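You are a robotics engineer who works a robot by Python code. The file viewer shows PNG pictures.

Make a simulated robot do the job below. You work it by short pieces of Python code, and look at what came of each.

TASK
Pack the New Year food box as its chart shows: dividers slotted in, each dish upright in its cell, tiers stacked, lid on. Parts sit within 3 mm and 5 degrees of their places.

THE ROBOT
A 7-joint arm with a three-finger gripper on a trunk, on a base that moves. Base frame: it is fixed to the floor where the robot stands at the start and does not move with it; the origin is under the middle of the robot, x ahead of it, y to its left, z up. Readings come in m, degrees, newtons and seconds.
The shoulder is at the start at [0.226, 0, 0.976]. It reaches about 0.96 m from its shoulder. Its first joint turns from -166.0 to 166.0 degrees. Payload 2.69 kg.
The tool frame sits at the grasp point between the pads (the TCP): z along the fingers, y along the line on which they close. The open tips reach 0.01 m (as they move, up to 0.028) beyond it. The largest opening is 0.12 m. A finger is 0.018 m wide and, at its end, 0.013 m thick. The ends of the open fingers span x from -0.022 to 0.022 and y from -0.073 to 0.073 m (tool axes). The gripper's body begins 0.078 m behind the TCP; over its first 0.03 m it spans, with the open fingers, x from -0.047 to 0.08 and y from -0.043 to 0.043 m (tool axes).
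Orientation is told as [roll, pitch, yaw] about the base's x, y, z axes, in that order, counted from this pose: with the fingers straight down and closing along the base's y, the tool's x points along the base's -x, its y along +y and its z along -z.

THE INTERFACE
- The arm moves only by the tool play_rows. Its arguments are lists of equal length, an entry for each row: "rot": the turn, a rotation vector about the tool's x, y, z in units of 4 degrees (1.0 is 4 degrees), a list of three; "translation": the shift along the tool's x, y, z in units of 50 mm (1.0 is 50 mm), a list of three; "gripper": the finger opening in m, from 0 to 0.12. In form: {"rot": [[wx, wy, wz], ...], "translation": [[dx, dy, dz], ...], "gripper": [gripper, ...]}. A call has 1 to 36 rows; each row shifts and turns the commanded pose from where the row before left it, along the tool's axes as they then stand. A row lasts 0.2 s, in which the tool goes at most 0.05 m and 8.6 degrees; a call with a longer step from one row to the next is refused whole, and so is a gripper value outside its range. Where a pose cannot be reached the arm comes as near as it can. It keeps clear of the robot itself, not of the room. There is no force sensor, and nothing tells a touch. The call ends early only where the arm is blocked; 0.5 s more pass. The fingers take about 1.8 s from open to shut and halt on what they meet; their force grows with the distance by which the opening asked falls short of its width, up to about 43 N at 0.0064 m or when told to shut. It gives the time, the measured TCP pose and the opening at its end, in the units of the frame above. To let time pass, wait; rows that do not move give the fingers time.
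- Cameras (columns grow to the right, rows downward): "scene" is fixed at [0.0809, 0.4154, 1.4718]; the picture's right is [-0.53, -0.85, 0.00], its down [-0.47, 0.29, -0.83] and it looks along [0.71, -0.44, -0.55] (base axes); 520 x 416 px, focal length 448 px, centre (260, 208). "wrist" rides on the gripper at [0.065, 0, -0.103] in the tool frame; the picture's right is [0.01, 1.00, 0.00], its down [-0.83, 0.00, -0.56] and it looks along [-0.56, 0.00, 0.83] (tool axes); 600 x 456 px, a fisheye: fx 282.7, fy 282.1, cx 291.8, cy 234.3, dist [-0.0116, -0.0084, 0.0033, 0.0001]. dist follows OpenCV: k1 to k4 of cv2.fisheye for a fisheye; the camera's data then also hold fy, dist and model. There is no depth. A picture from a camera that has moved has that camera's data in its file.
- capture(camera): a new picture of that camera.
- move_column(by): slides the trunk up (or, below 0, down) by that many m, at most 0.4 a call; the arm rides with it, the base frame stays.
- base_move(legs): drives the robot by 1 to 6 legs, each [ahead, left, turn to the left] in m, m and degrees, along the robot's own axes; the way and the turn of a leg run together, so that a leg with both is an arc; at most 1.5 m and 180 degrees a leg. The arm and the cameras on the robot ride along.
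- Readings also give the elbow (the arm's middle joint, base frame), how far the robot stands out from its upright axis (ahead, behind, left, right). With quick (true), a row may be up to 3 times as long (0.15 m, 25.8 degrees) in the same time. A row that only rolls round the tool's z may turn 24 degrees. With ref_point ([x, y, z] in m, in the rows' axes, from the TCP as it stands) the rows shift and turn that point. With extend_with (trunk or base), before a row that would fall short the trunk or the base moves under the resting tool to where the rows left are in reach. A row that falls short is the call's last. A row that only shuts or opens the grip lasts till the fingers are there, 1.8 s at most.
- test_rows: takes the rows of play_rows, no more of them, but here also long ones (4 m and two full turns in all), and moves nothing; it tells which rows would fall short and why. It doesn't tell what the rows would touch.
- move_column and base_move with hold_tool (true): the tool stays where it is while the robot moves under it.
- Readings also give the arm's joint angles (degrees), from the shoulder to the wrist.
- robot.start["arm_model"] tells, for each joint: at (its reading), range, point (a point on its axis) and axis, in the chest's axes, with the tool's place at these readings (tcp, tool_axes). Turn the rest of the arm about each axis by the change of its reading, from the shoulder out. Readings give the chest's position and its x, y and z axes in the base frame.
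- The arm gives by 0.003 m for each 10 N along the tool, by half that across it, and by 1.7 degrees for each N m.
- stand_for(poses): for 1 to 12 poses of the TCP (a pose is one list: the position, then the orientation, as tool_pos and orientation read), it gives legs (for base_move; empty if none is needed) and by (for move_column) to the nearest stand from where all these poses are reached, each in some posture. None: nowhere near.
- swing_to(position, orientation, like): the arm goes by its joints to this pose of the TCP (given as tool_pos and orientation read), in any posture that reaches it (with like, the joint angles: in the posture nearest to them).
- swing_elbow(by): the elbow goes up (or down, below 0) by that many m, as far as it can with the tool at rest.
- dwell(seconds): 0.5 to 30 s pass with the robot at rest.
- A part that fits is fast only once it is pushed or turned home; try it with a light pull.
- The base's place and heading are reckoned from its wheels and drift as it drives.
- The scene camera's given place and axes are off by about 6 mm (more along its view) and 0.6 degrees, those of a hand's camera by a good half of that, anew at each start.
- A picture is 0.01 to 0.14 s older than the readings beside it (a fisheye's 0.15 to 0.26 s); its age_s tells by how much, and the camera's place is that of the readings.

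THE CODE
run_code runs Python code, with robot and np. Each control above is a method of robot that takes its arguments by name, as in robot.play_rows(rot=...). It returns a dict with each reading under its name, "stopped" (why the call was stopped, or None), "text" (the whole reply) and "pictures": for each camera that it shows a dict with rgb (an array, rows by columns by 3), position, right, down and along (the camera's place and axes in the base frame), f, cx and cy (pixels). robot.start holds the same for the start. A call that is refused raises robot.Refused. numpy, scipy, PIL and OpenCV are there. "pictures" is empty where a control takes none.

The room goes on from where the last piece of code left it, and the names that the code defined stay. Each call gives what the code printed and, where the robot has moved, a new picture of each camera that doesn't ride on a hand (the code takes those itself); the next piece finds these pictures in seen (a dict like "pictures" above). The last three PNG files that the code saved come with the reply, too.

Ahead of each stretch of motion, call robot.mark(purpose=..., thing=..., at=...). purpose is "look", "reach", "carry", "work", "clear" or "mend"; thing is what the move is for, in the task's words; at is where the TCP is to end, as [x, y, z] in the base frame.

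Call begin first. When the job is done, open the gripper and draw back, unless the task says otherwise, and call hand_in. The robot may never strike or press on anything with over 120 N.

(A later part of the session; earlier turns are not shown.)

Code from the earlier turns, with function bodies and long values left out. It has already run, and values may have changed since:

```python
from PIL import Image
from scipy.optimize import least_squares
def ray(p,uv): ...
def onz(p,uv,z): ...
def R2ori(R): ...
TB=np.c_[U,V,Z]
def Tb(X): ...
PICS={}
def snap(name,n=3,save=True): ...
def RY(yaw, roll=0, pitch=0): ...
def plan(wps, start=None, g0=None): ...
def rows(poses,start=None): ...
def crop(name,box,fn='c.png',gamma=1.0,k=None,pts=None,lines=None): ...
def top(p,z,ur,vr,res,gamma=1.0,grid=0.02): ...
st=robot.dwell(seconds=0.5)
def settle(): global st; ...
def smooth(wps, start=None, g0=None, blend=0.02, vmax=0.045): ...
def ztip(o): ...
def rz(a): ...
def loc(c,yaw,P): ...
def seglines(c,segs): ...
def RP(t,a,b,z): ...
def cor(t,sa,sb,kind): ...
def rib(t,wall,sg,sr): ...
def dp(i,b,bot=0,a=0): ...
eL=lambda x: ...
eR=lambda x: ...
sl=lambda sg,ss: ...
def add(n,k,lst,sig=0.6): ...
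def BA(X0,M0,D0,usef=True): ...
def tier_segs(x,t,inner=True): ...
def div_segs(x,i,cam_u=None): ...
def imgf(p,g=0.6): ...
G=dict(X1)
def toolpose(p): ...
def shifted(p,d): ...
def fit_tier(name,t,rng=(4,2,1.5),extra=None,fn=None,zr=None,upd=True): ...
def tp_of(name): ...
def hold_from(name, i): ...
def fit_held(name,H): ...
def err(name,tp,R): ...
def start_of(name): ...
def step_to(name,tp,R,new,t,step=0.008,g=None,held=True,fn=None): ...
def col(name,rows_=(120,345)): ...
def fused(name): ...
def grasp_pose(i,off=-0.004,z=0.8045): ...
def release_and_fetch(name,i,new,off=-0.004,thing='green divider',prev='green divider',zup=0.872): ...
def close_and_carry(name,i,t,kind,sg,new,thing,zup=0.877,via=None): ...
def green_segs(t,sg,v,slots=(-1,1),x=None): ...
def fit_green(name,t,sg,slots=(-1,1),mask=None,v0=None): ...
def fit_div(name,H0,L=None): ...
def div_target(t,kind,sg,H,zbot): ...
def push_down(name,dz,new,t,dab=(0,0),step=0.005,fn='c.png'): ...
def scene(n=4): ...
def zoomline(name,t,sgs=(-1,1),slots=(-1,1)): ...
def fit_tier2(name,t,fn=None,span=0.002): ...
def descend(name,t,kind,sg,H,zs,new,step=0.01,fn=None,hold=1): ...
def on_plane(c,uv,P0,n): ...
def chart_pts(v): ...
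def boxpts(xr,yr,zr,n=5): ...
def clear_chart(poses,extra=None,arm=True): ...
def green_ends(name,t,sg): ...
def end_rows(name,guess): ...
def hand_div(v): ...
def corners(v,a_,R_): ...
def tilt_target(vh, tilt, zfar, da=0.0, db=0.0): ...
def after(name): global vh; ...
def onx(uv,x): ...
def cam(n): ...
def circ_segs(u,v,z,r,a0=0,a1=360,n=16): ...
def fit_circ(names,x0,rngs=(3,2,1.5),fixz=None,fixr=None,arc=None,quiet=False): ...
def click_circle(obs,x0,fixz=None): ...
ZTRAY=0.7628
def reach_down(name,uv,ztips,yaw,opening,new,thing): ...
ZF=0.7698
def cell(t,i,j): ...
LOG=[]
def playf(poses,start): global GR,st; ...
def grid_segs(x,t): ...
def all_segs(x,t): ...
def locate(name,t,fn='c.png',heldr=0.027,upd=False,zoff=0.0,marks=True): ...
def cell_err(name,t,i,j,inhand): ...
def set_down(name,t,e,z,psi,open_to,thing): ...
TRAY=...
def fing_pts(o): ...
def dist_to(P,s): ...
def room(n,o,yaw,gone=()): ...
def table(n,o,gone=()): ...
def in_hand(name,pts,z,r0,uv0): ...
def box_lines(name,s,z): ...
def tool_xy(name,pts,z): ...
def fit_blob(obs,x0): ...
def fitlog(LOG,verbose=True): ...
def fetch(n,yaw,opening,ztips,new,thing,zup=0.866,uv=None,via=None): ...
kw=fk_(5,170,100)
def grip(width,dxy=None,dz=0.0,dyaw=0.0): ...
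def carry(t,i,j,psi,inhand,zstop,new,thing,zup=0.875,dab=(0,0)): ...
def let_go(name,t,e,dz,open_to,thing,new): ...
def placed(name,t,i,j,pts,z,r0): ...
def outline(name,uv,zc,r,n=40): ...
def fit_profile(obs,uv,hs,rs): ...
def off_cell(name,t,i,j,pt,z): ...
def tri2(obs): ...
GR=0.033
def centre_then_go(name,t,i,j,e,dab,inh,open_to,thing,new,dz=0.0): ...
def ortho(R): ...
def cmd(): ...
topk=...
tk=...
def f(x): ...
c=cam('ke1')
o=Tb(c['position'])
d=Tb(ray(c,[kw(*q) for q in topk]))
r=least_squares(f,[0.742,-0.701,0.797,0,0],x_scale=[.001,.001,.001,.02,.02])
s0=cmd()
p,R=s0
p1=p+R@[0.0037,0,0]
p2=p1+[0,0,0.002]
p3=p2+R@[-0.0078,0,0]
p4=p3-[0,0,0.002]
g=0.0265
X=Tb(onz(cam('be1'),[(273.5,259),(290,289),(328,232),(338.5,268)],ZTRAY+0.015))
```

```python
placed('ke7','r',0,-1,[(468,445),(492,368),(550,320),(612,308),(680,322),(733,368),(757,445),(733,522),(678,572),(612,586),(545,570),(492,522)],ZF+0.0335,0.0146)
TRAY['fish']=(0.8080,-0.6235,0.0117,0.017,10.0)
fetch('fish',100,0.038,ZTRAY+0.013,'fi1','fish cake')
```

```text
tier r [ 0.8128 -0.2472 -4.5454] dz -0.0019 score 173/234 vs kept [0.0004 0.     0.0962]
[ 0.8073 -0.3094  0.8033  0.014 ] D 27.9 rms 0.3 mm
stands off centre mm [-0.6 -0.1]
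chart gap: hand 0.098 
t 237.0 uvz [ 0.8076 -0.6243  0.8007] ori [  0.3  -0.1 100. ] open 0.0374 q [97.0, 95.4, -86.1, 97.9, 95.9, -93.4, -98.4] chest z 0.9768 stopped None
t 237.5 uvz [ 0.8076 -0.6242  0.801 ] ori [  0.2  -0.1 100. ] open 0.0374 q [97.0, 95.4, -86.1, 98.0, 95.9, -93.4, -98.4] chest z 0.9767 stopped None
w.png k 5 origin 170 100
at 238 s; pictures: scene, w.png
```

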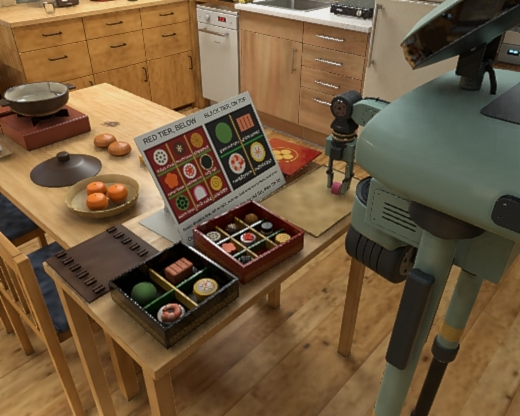

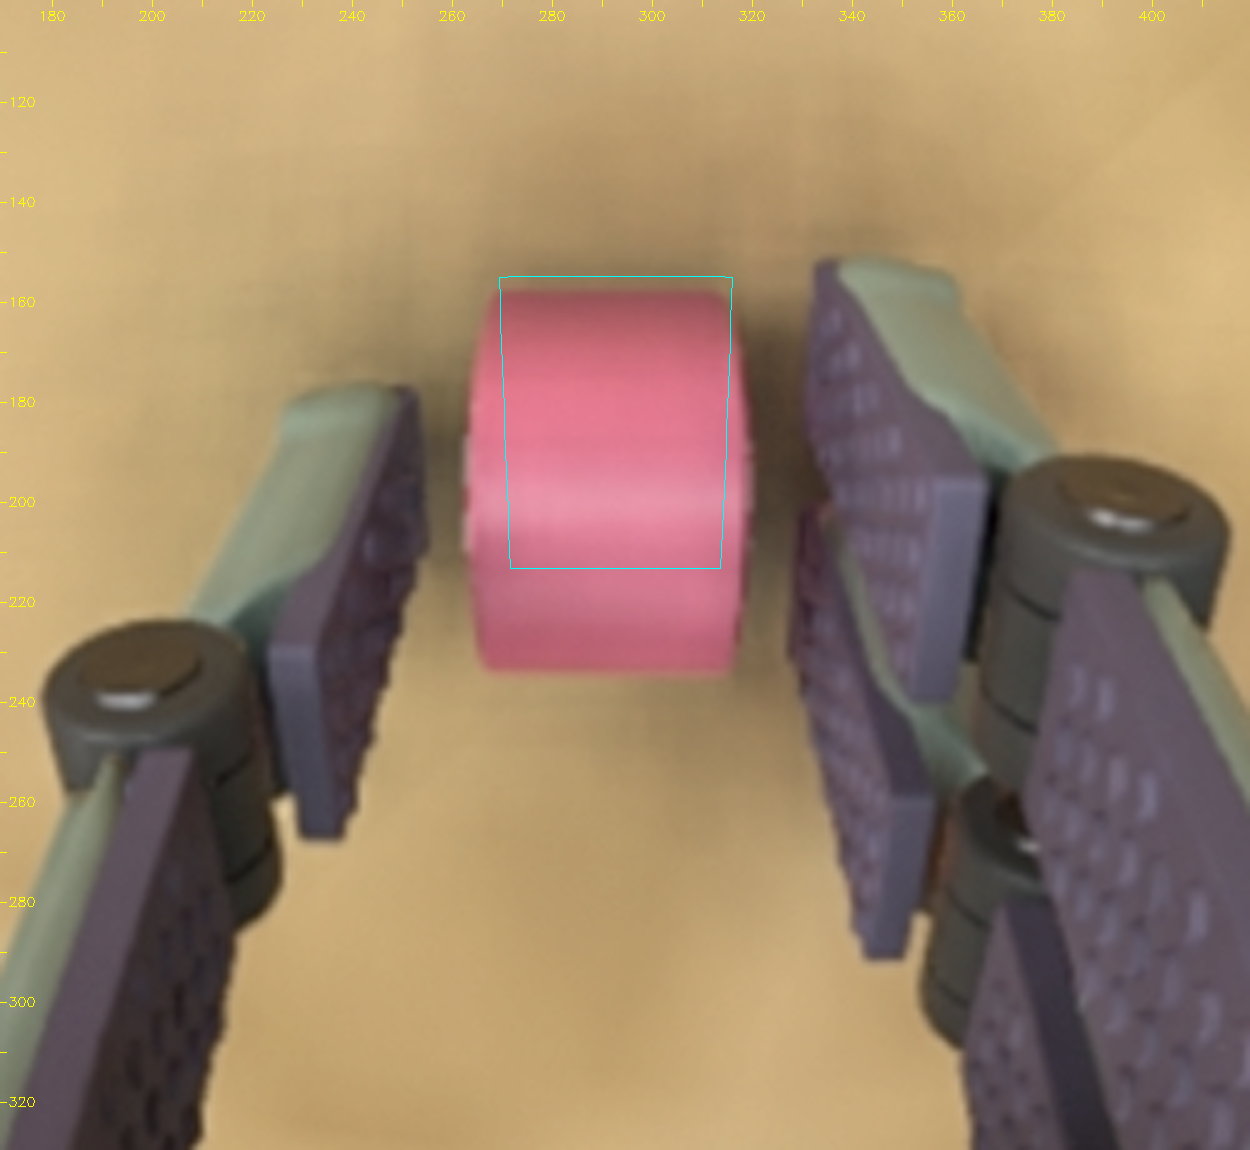

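```python
Q=tool_xy('fi1',[(490,291),(728,291)],ZTRAY+0.0005); print((Q*1e3).round(1))
Q2=tool_xy('fi1',[(607,675)],ZTRAY+0.0205); print((Q2*1e3).round(1))
a,R=tp_of('fi1'); print(a)
th=Q[1,1]-Q[0,1]; print(th)
grip(0.0215); snap('fi2',n=2,save=False); crop('fi2',(170,100,420,330),'w.png',0.8,k=5)
```

```text
[[ 15.4 -12.5  38. ]
 [ 15.4  11.4  38.1]]
[[-17.8  -0.7  18.1]]
[ 0.8083 -0.6237  0.8014]
0.023901467155114077
t 238.5 uvz [ 0.8072 -0.6228  0.8008] ori [  0.2   0.  100. ] open 0.0213 q [97.0, 95.4, -86.0, 98.0, 96.0, -93.4, -98.4] chest z 0.9767 stopped None
w.png k 5 origin 170 100
at 239 s; pictures: scene, w.png
```

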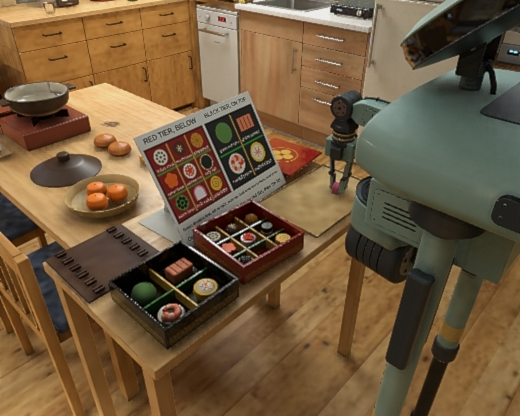

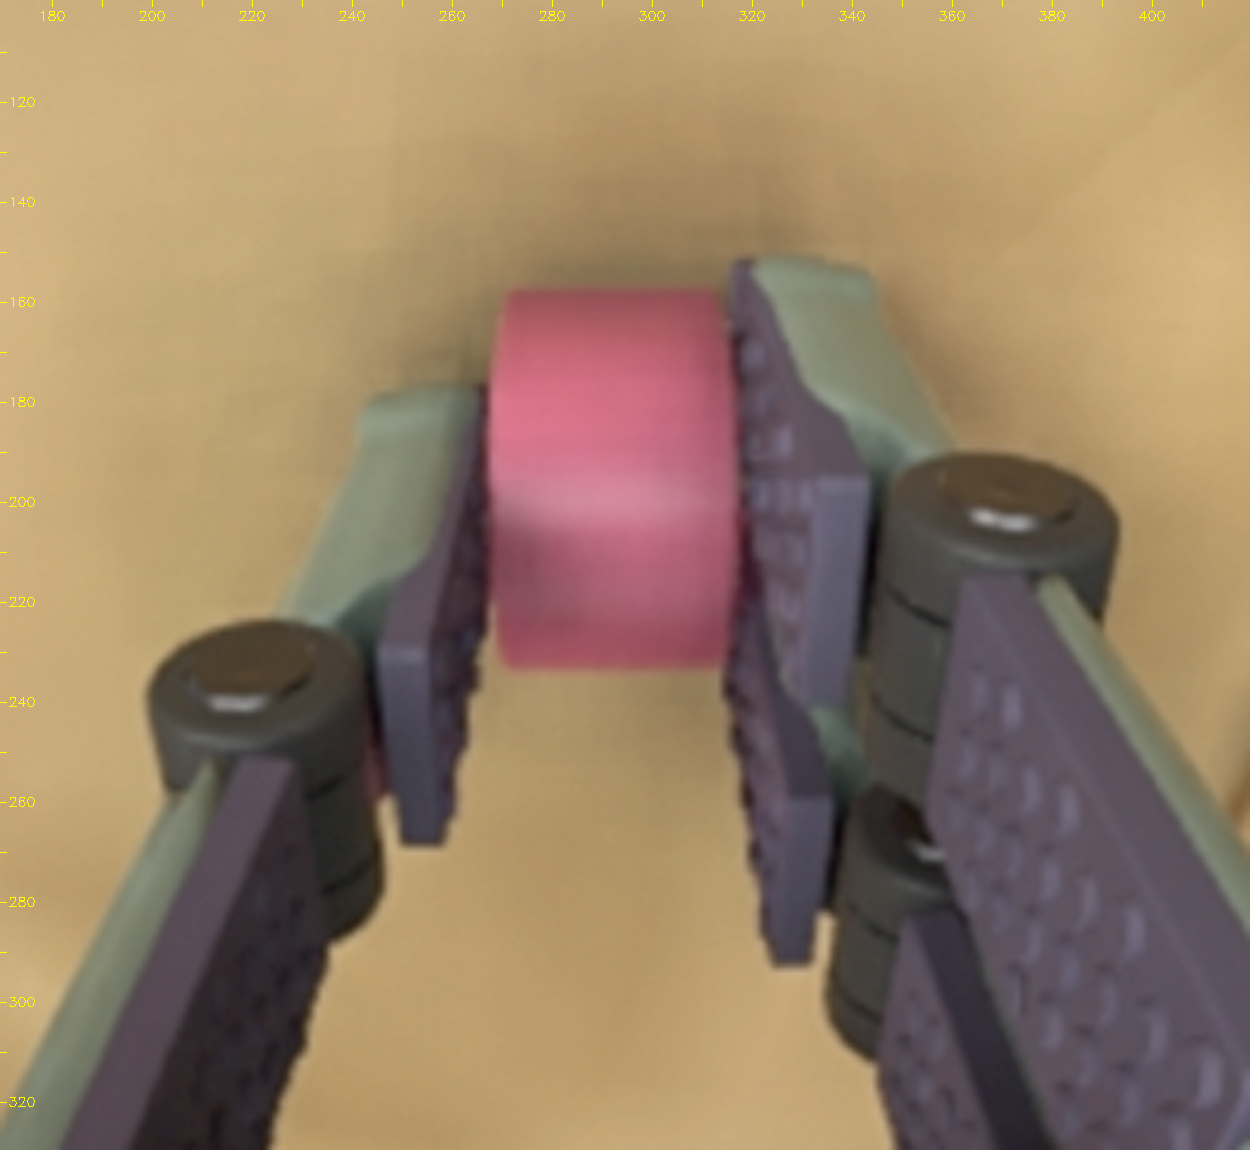

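```python
INH=np.array([-0.0012,0.0])
e=carry('r',-1,0,90,INH,0.8105,'fi3','fish cake',zup=0.878)
crop('fi3',(170,100,420,330),'w.png',0.7,k=5)
```

```text
chart gap: hand 0.121 
t 242.0 uvz [ 0.7495 -0.2433  0.8082] ori [-0.1  0.1 85.6] open 0.0213 q [74.6, 104.6, -81.1, 142.1, 105.7, -83.9, -17.5] chest z 0.9769 stopped None
t 242.5 uvz [ 0.7494 -0.2434  0.8084] ori [-0.1  0.1 85.6] open 0.0213 q [74.7, 104.6, -81.1, 142.1, 105.7, -83.9, -17.5] chest z 0.9768 stopped None
tier r [ 0.8117 -0.2465 -4.6708] dz -0.0001 score 291/342 vs kept [-0.0006  0.0008 -0.0292]
c.png k 3 origin 50 0
dish off the cell centre (a,b) mm [-0.2 -1.3] tcp z 0.8085 ori [-0.22  0.08 90.28]
w.png k 5 origin 170 100
at 242 s; pictures: scene, c.png, w.png
```

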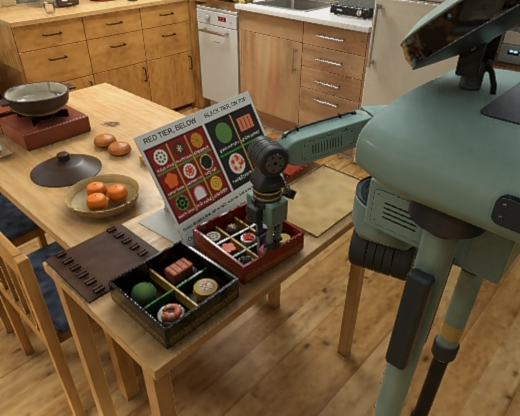

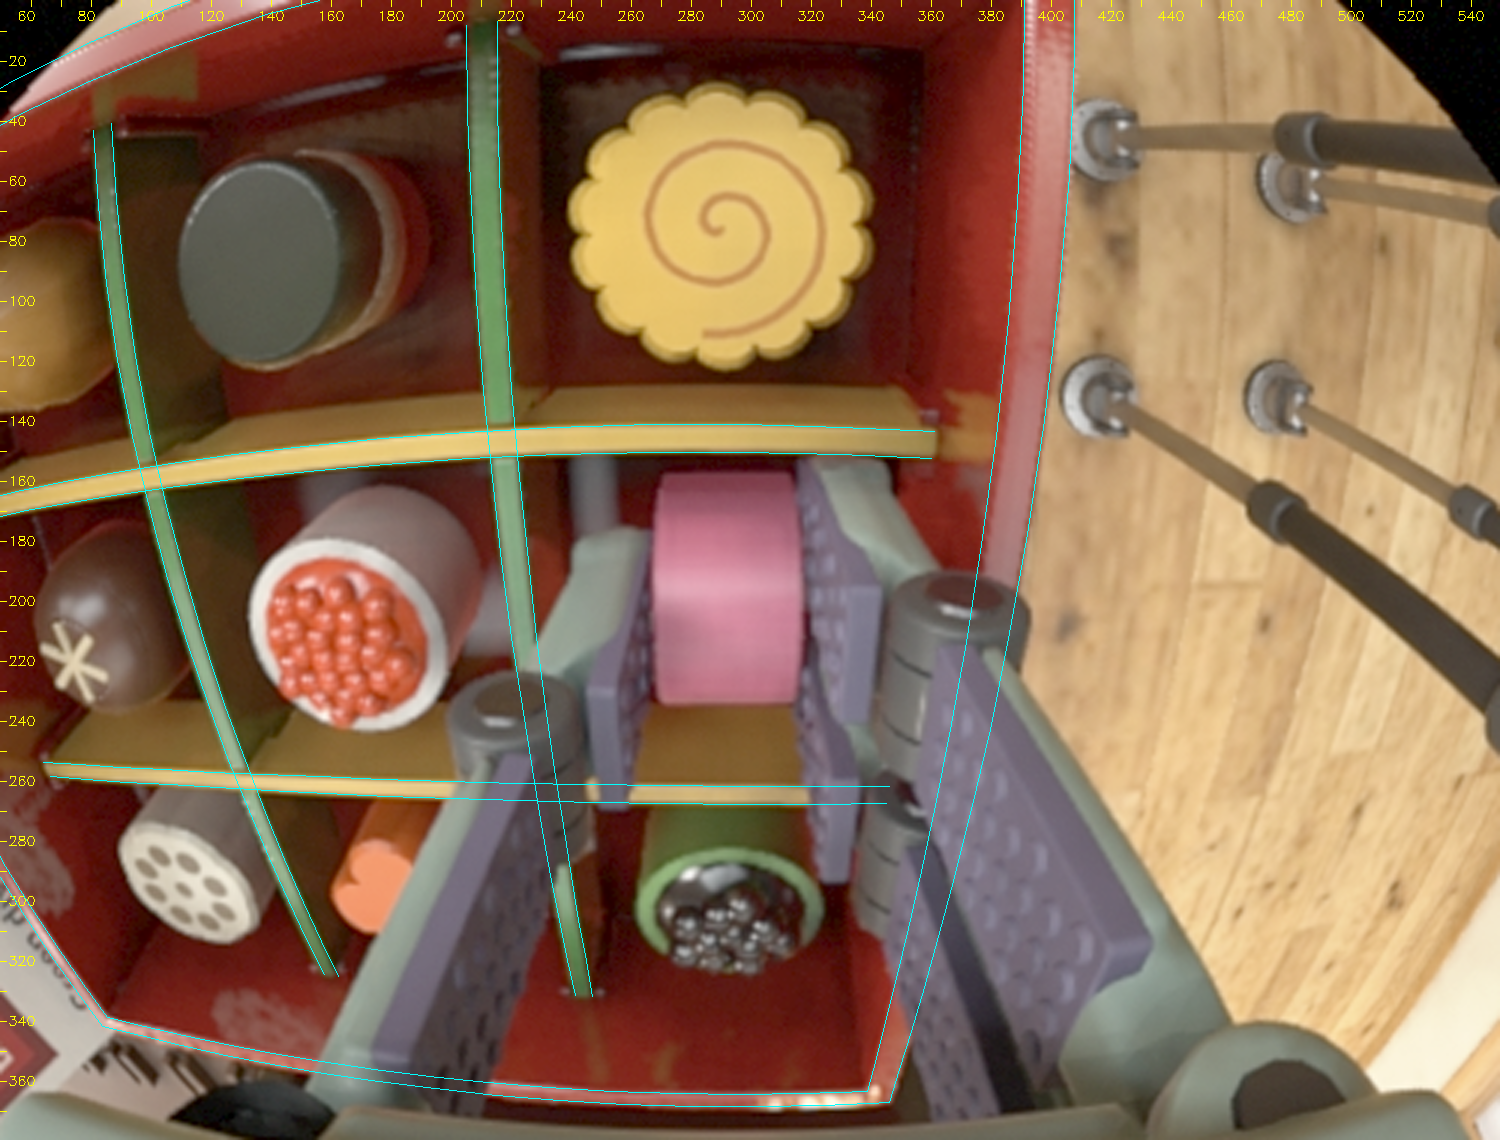

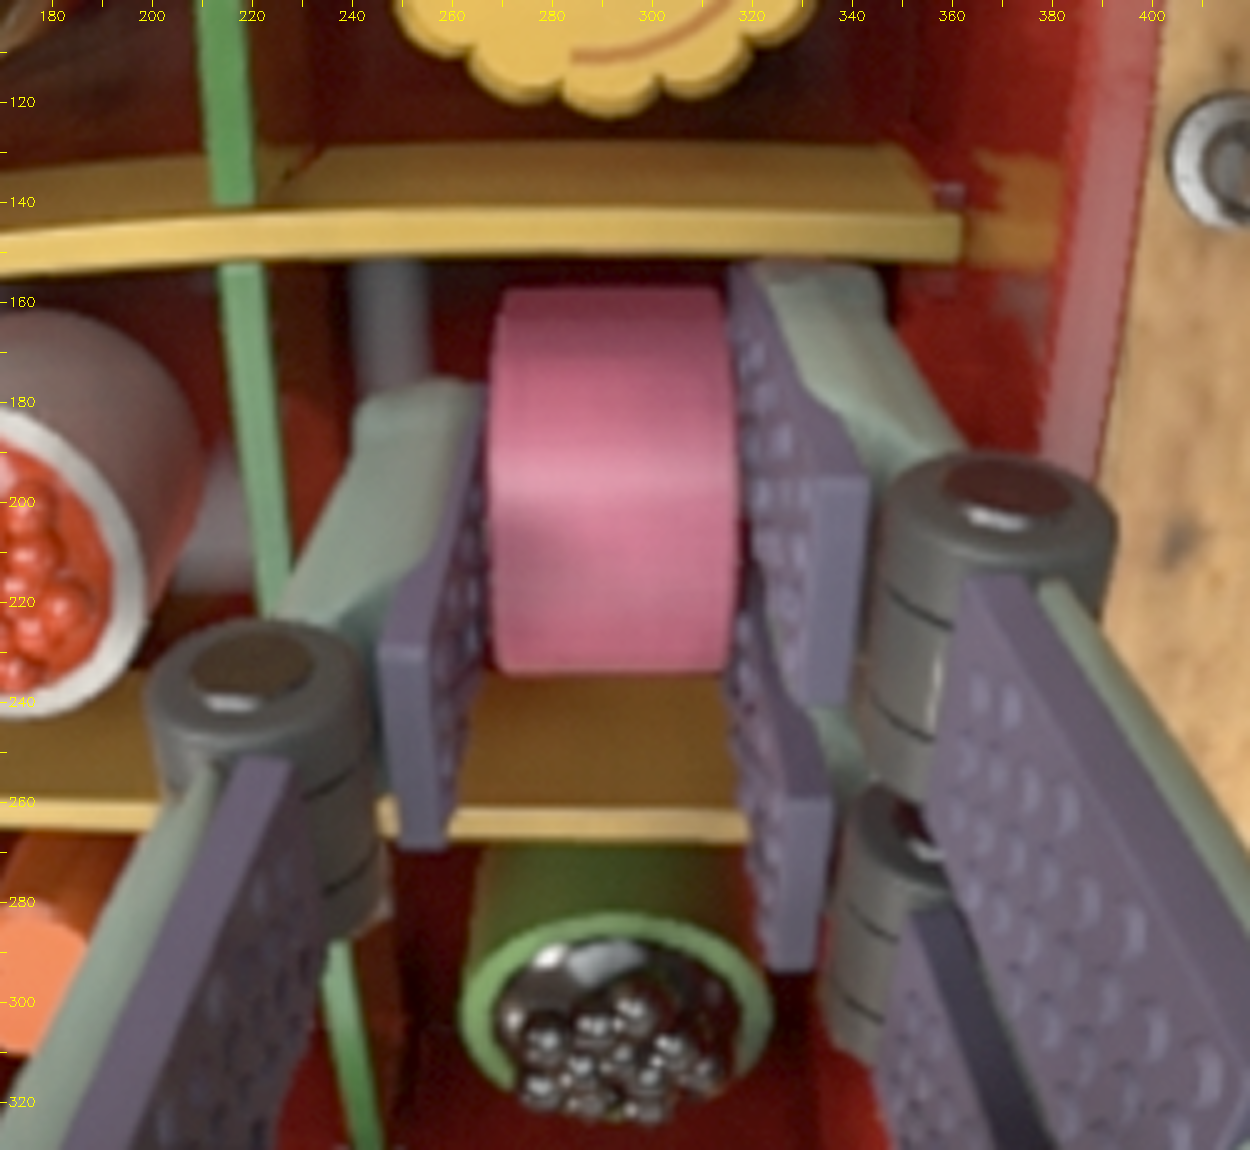

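```python
let_go('fi3','r',np.zeros(2),0,0.029,'fish cake','fi4'); del TRAY['fish']
print(list(PICS.keys()))
print(st['text'])
```

```text
t 243.2 uvz [ 0.7497 -0.2434  0.8086] ori [-0.1  0.1 85.5] open 0.0286 q [74.7, 104.6, -81.1, 142.0, 105.8, -83.9, -17.6] chest z 0.9768 stopped None
w.png k 5 origin 170 100
['a1', 'a2', 'a3', 'a4', 'a4b', 'a4c', 'a5', 'a5c', 'a6', 'a7', 'a8', 'a9', 'a10', 'a11', 'b1', 'b2', 'b3', 'b4', 'c1', 'c2', 'c3', 'c4', 'd1', 'd2', 'd3', 'd4', 'd5', 'e1', 'e2', 'e3', 'e4', 'f1', 'f2', 'f3', 'f4', 'f5', 'f6', 'f7', 'g1', 'g2', 'g3', 'g4', 'h1', 'h2', 'h3', 'i1', 'i2', 'i3', 'j1', 'j2', 'j3', 'j4', 'k1', 'k2', 'k3', 'l1', 'l2', 'l3', 'mu1', 'mu2', 'mu3', 'mu4', 'ch1', 'ch2', 'ch3', 'ch4', 'ch5', 'ch6', 'om1', 'om2', 'om3', 'om4', 'lo1', 'lo2', 'lo3', 'lo4', 'lo5', 'lo6', 'lo7', 'lo8', 'be1', 'be2', 'be3', 'be3b', 'be3c', 'be3d', 'be3e', 'be4', 'ke1', 'ke2', 'ke3', 'ke4', 'ke5', 'ke6', 'ke7', 'fi1', 'fi2', 'fi3', 'fi4']
time: 243.2
tool_pos: [0.7872, -0.0411, 0.8086]
orientation: [-0.1, 0.1, 100.5]
opening: 0.0286
joint angles: [74.7, 104.6, -81.1, 142.0, 105.8, -83.9, -17.6]
elbow: [0.7103, -0.3937, 1.0721]
joints allow a turn about the tool's z of: [80.0, -160.0]
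trunk travel left (down, up): [-0.553, 0.06]
robot x, y, heading: [0.2835, -0.1714, 15.3]
stands out: [0.567, 0.306, 0.306, 0.393]
chest position: [0.406, -0.1388, 0.9768]
chest axes: [[0.9645, 0.264, 0.0], [-0.264, 0.9645, 0.0], [0.0, 0.0, 1.0]]
at 243 s; pictures: scene, w.png
```

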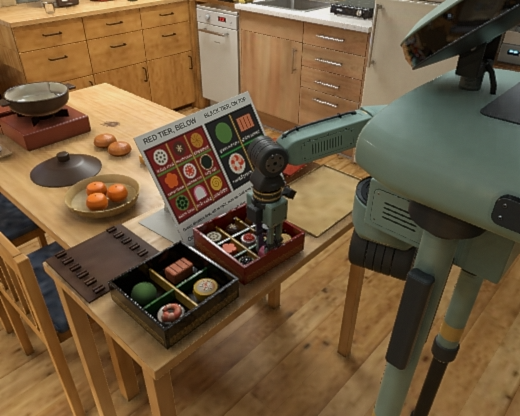

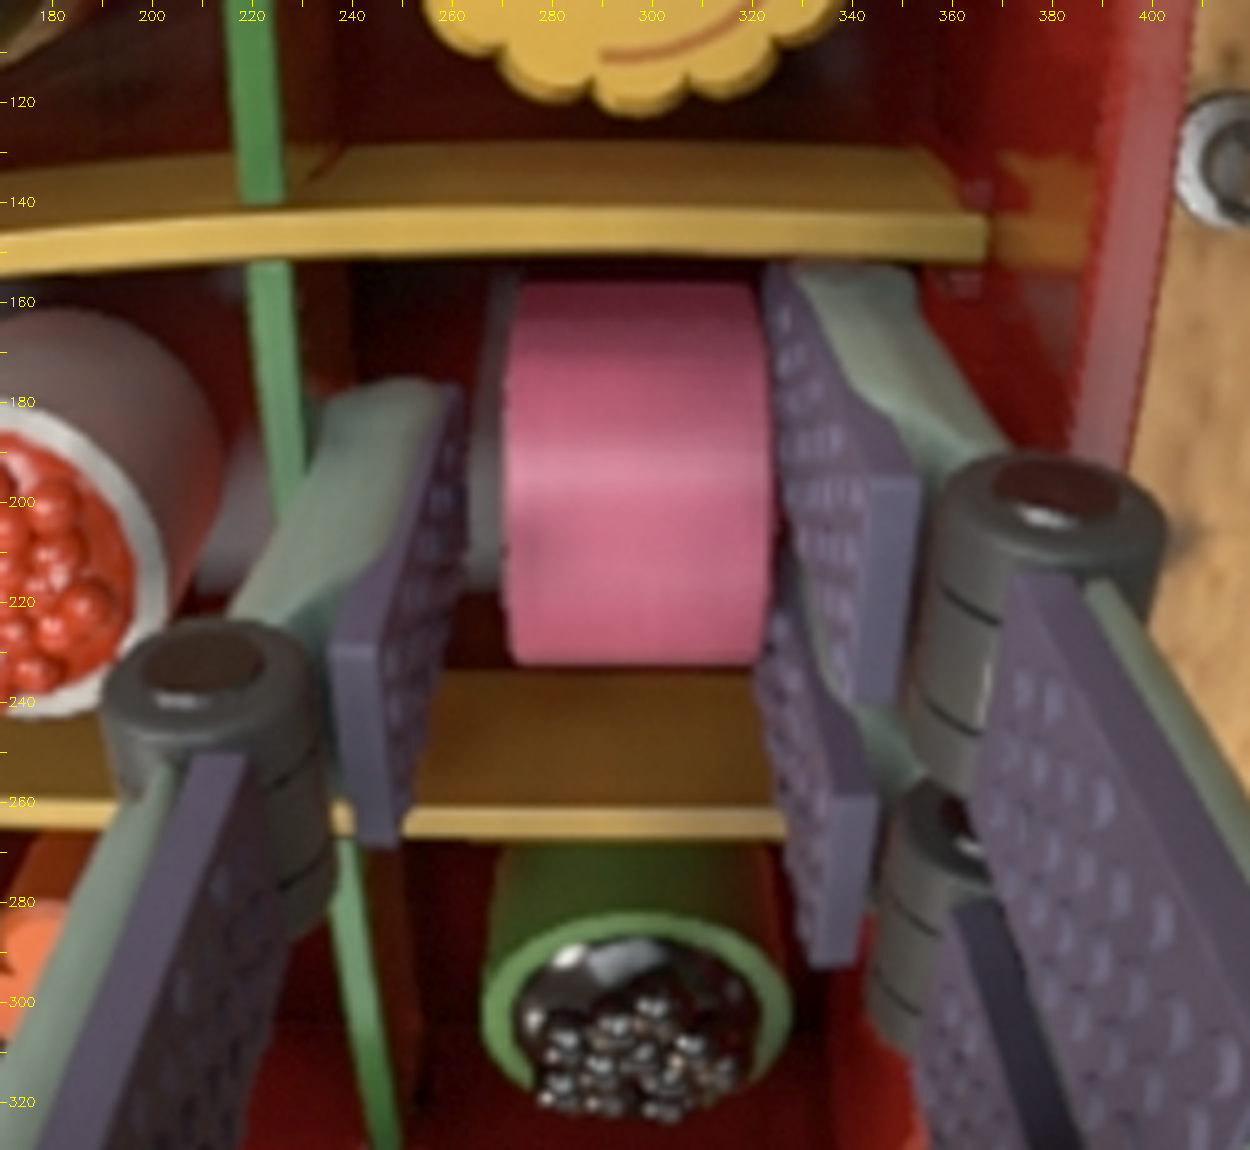

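```python
y=locate('fi4','r',heldr=0.02,fn=None); G['ru'],G['rv'],G['ry']=y['ru'],y['rv'],y['ry']
for n in ['g3','g4','h3','i3','j3','j4']:
    p=PICS[n]; print(n,Tb(p['tp']).round(3),(p['to'][2]-15).round(0),p['open'])
ims=[top(cam(n),0.795,(0.68,0.92),(-0.135,0.105),0.0004,0.6) for n in ('j3','j4','i3','h3')]
Image.fromarray(np.vstack([np.hstack(ims[:2]),np.hstack(ims[2:])])).save('c.png')
p=scene(8); crop(p,(95,185,315,355),'s.png',0.7,k=7)
```

```text
tier r [ 0.8096 -0.2464 -4.6344] dz -0.0002 score 288/338 vs kept [-0.0025  0.0006  0.0174]
g3 [ 0.759 -0.062  0.814] 0.0 0.0515
g4 [ 0.754 -0.058  0.803] 0.0 0.0572
h3 [0.751 0.032 0.8  ] 1.0 0.0572
i3 [ 0.846 -0.059  0.807] 91.0 0.0459
j3 [0.842 0.038 0.808] 91.0 0.0495
j4 [0.847 0.035 0.801] 91.0 0.056
s.png k 7 origin 95 185
at 243 s; pictures: c.png, s.png
```

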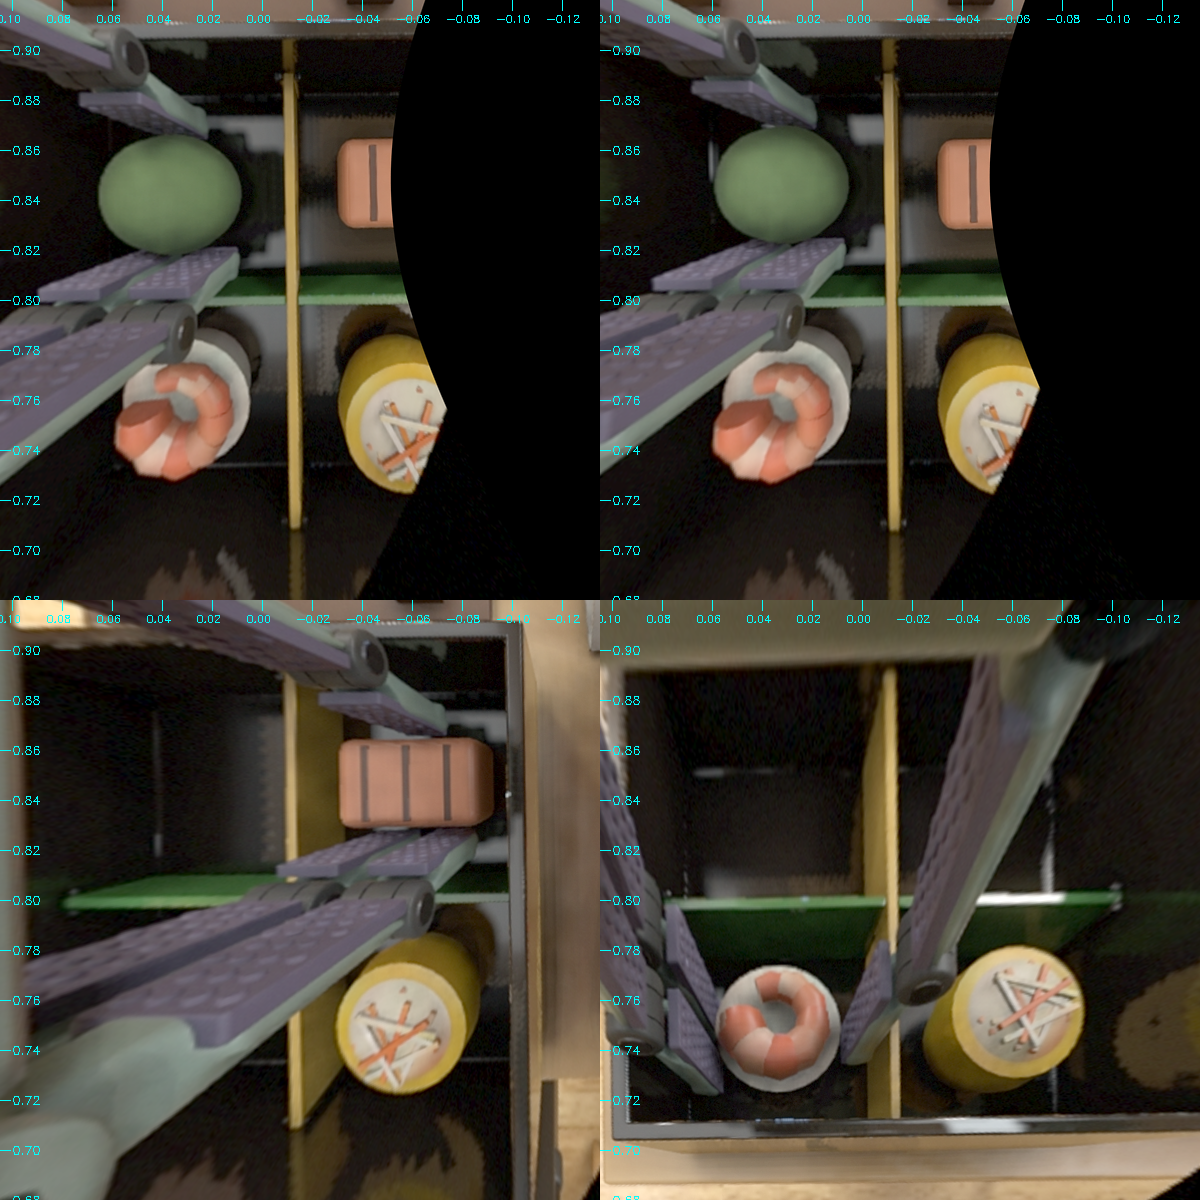

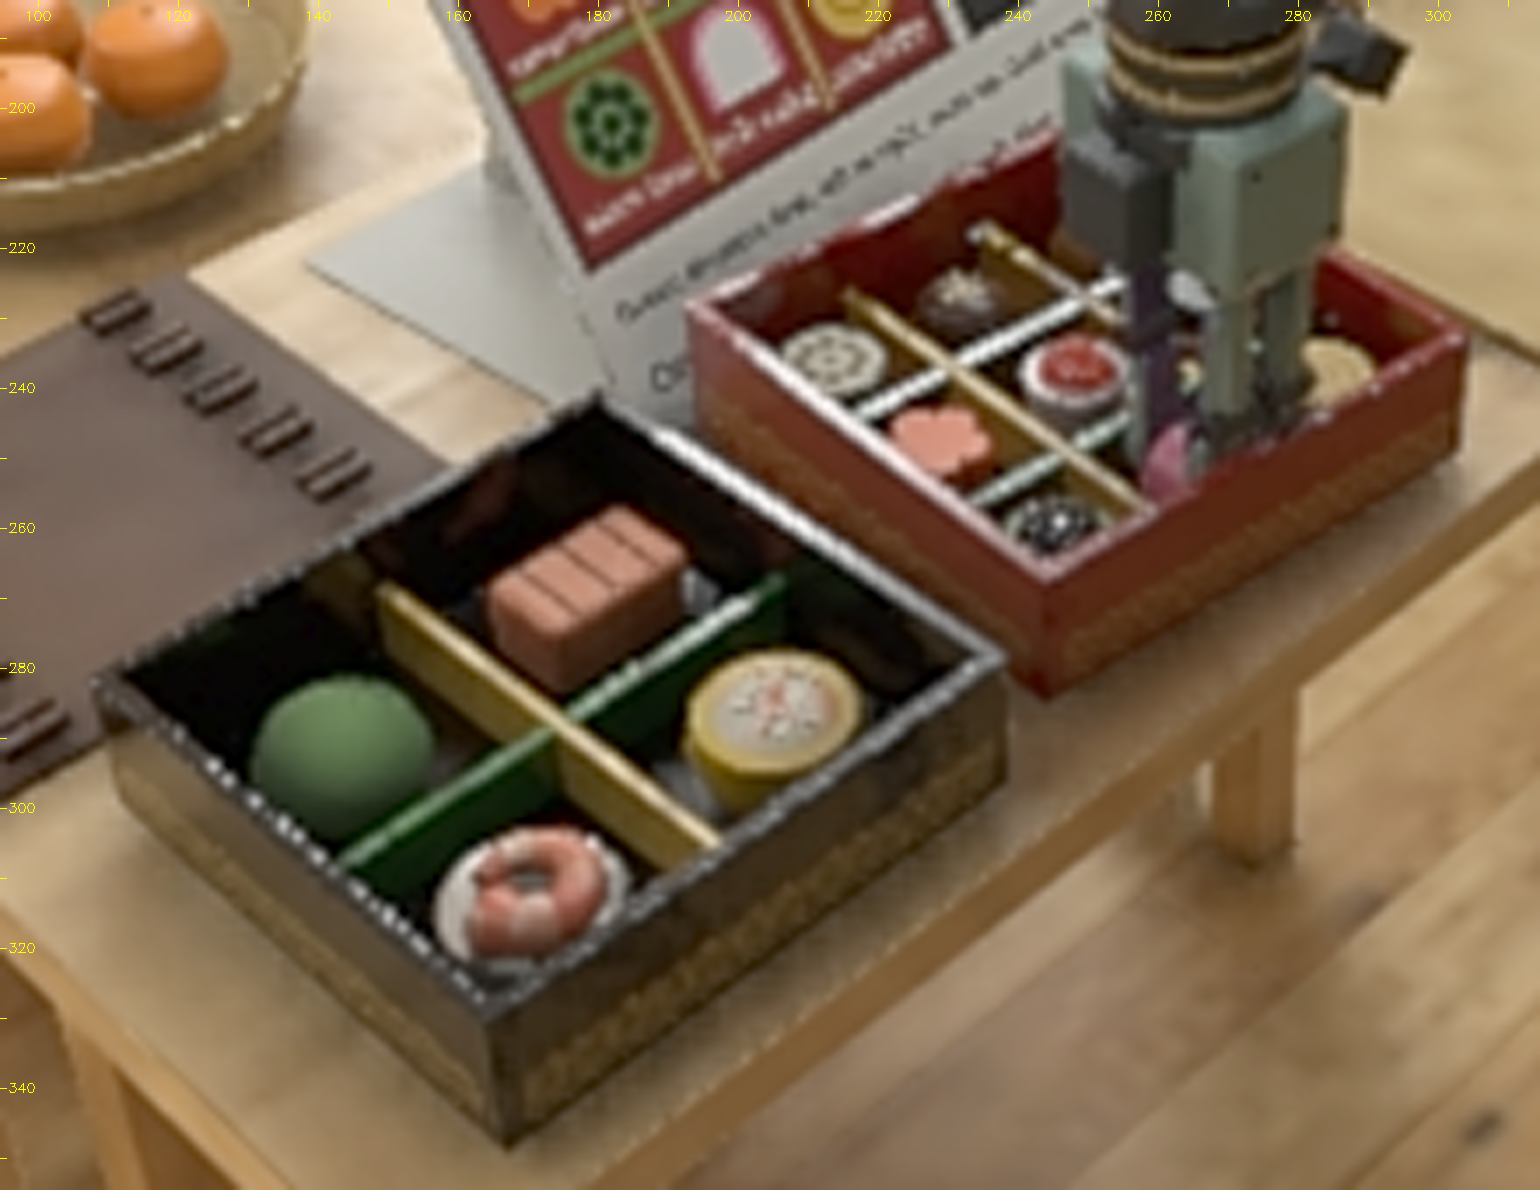

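```python
WC=G['h']-G['w']/2
def wall_pt(z,off=-0.018): X=loc((G['bu'],G['bv']),G['by'],[off,-WC,0]); X[2]=z; return TB@X
s0=cmd(); p,R=s0; yaw=180+G['by']; tp=wall_pt(0.852); y0=85.5; f=lambda s:RY(y0+(yaw-y0)*s)
robot.mark(purpose='reach',thing='black tier',at=wall_pt(0.8105).tolist())
P_=plan([(p+[0,0,0.008],R,GR,0.008)],s0,GR)
P_+=smooth([(np.r_[p[:2],0.852],R,GR),(np.r_[p[:2],0.868],f(0.05),GR),(np.r_[(p[:2]+tp[:2])/2,0.872],f(0.55),0.02),(np.r_[tp[:2],0.866],f(0.97),0.017),(tp,f(1),0.017)],P_[-1][:2],blend=0.014)
clear_chart(P_); tr=robot.test_rows(**rows(P_,s0))['text']; assert 'every row' in tr,tr
playf(P_,s0); settle(); snap('t1',n=3,save=False); YAW=yaw
yb=locate('t1','b',heldr=0,fn='c.png'); db=PICS['t1']['d'].copy()
yr=locate('t1','r',heldr=0,fn='w.png')
```

```text
chart gap: hand 0.120 arm axis 0.278
t 246.8 uvz [ 0.7815 -0.1063  0.8488] ori [   0.4    0.  -179.2] open 0.017 q [44.2, 99.2, -74.5, 129.5, 106.9, -96.2, -93.1] chest z 0.9733 stopped None
t 247.3 uvz [ 0.7815 -0.1063  0.8487] ori [   0.4    0.  -179.2] open 0.017 q [44.3, 99.1, -74.5, 129.5, 106.9, -96.2, -93.0] chest z 0.9733 stopped None
tier b [ 0.8009 -0.0119  0.3252] dz -0.0005 score 232/295 vs kept [ 0.0011 -0.0002 -0.4248]
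c.png k 3 origin 50 0
tier r [ 0.8097 -0.2461 -4.7445] dz -0.0006 score 283/327 vs kept [ 0.      0.0003 -0.1101]
w.png k 3 origin 50 0
at 247 s; pictures: scene, c.png, w.png
```

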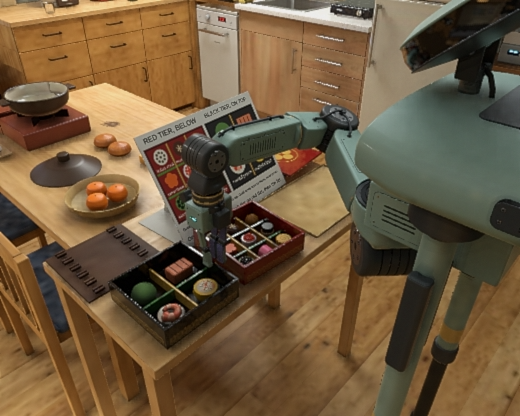

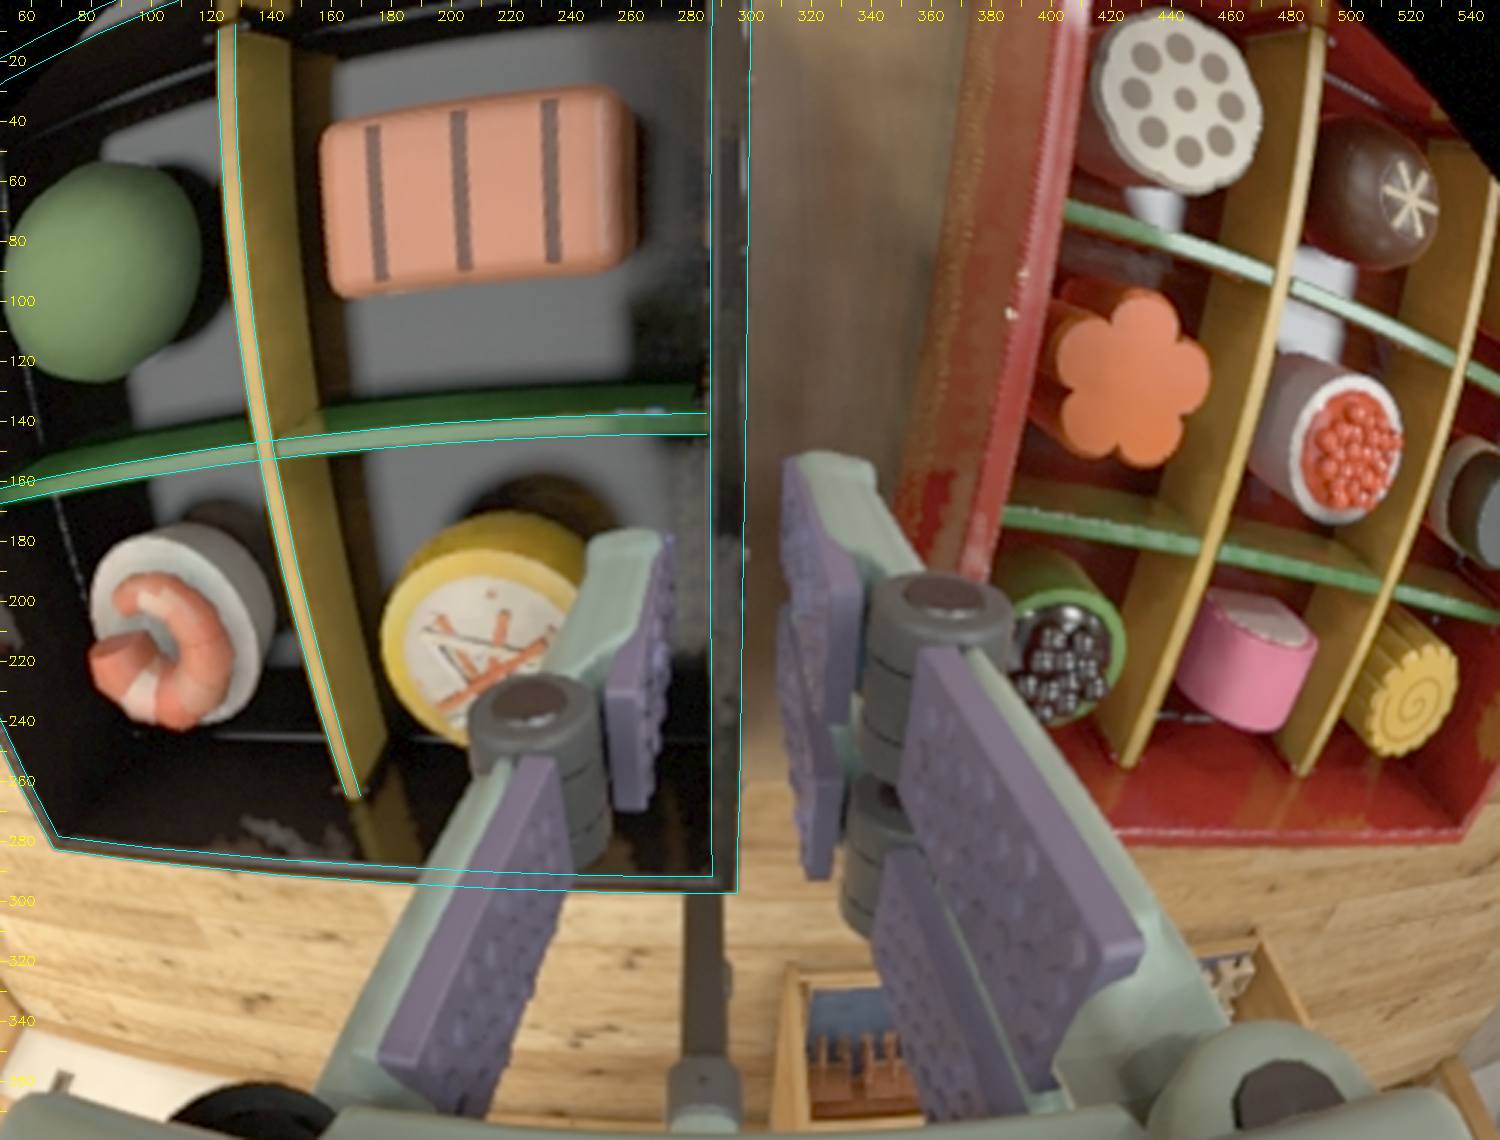

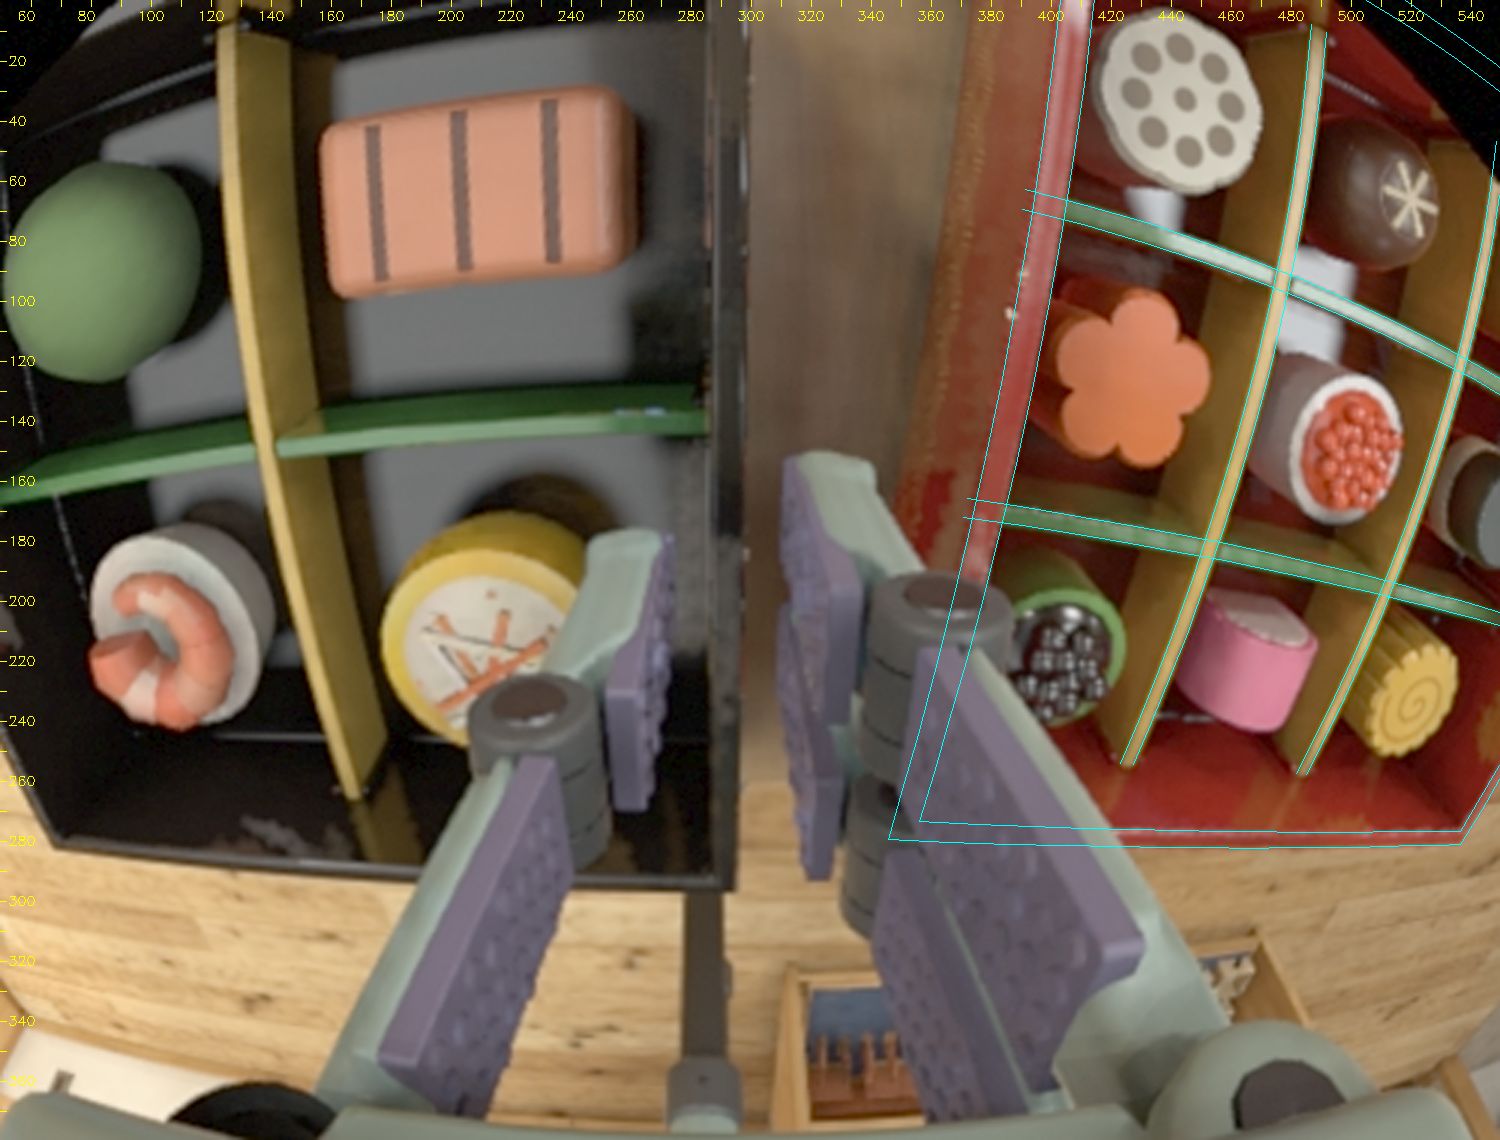

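```python
LOG[:]=LOG[-9:]; fitlog(LOG,True)
for k in 'uvy': G['b'+k]=yb['b'+k]; G['r'+k]=0.5*(G['r'+k]+yr['r'+k])
PICS['t1']['d']=db; a,R=tp_of('t1'); rel=(a-[G['bu'],G['bv'],0])@rz(G['by']); print('tcp in tier',rel,-WC,R2ori(rz(G['by']).T@R))
s0=cmd(); p,R0=s0; print(Tb(p),R2ori(TB.T@R0))
d=rz(G['by'])@np.r_[-0.0185-rel[0],-WC-rel[1],0]+[0,0,0.8105-a[2]]; print(d)
tp=p+TB@d; Rt=rz(-0.3)@R0
P_=plan([(np.r_[tp[:2],p[2]-0.008],Rt,GR,0.01),(tp+[0,0,0.006],Rt,GR,0.013),(tp,Rt,GR,0.01),(tp,Rt,GR)],s0,GR)
playf(P_,s0); snap('t2',n=3,save=False); yb=locate('t2','b',heldr=0,fn='c.png')
a,R=tp_of('t2'); print('tcp in tier',(a-[yb['bu'],yb['bv'],0])@rz(yb['by']),R2ori(rz(yb['by']).T@R))
```

```text
[[ 1.3  0.3  0.7 -0.1  0.1 -0. ]
 [ 1.3  0.2  0.7 -0.1  0.1 -0. ]
 [-0.6 -0.3  0.7 -0.1  0.1 -0. ]
 [-0.6 -0.3  0.7 -0.1  0.1 -0. ]
 [-0.1 -0.8 -0.7  0.2  0.2 -0.1]
 [-0.5  0.6 -0.6  0.1  0.1 -0.1]
 [-0.   0.2 -0.4  0.1 -0.2  0.2]
 [ 0.2  0.1 -0.   0.1 -0.2  0.1]
 [-0.9  0.  -1.1 -0.2 -0.1 -0. ]]
tcp in tier [-0.0195 -0.0945  0.8504] -0.09439207328513602 [   0.2847   -0.0159 -179.6519]
[ 0.7824 -0.1063  0.8499] [ -0.331   -0.0459 -14.9996]
[ 0.001   0.0001 -0.0399]
t 248.7 uvz [ 0.7848 -0.1065  0.8094] ori [   0.07   -0.05 -179.2 ] open 0.017 q [44.4, 96.2, -80.4, 131.1, 101.0, -93.4, -92.8] chest z 0.9739 stopped None
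tier b [ 0.8004 -0.0119  0.409 ] dz -0.0007 score 247/318 vs kept [-0.0004 -0.0001  0.0838]
c.png k 3 origin 50 0
tcp in tier [-0.0173 -0.0945  0.8095] [ -0.494   -0.1967 -15.4571]
at 249 s; pictures: scene, c.png
```

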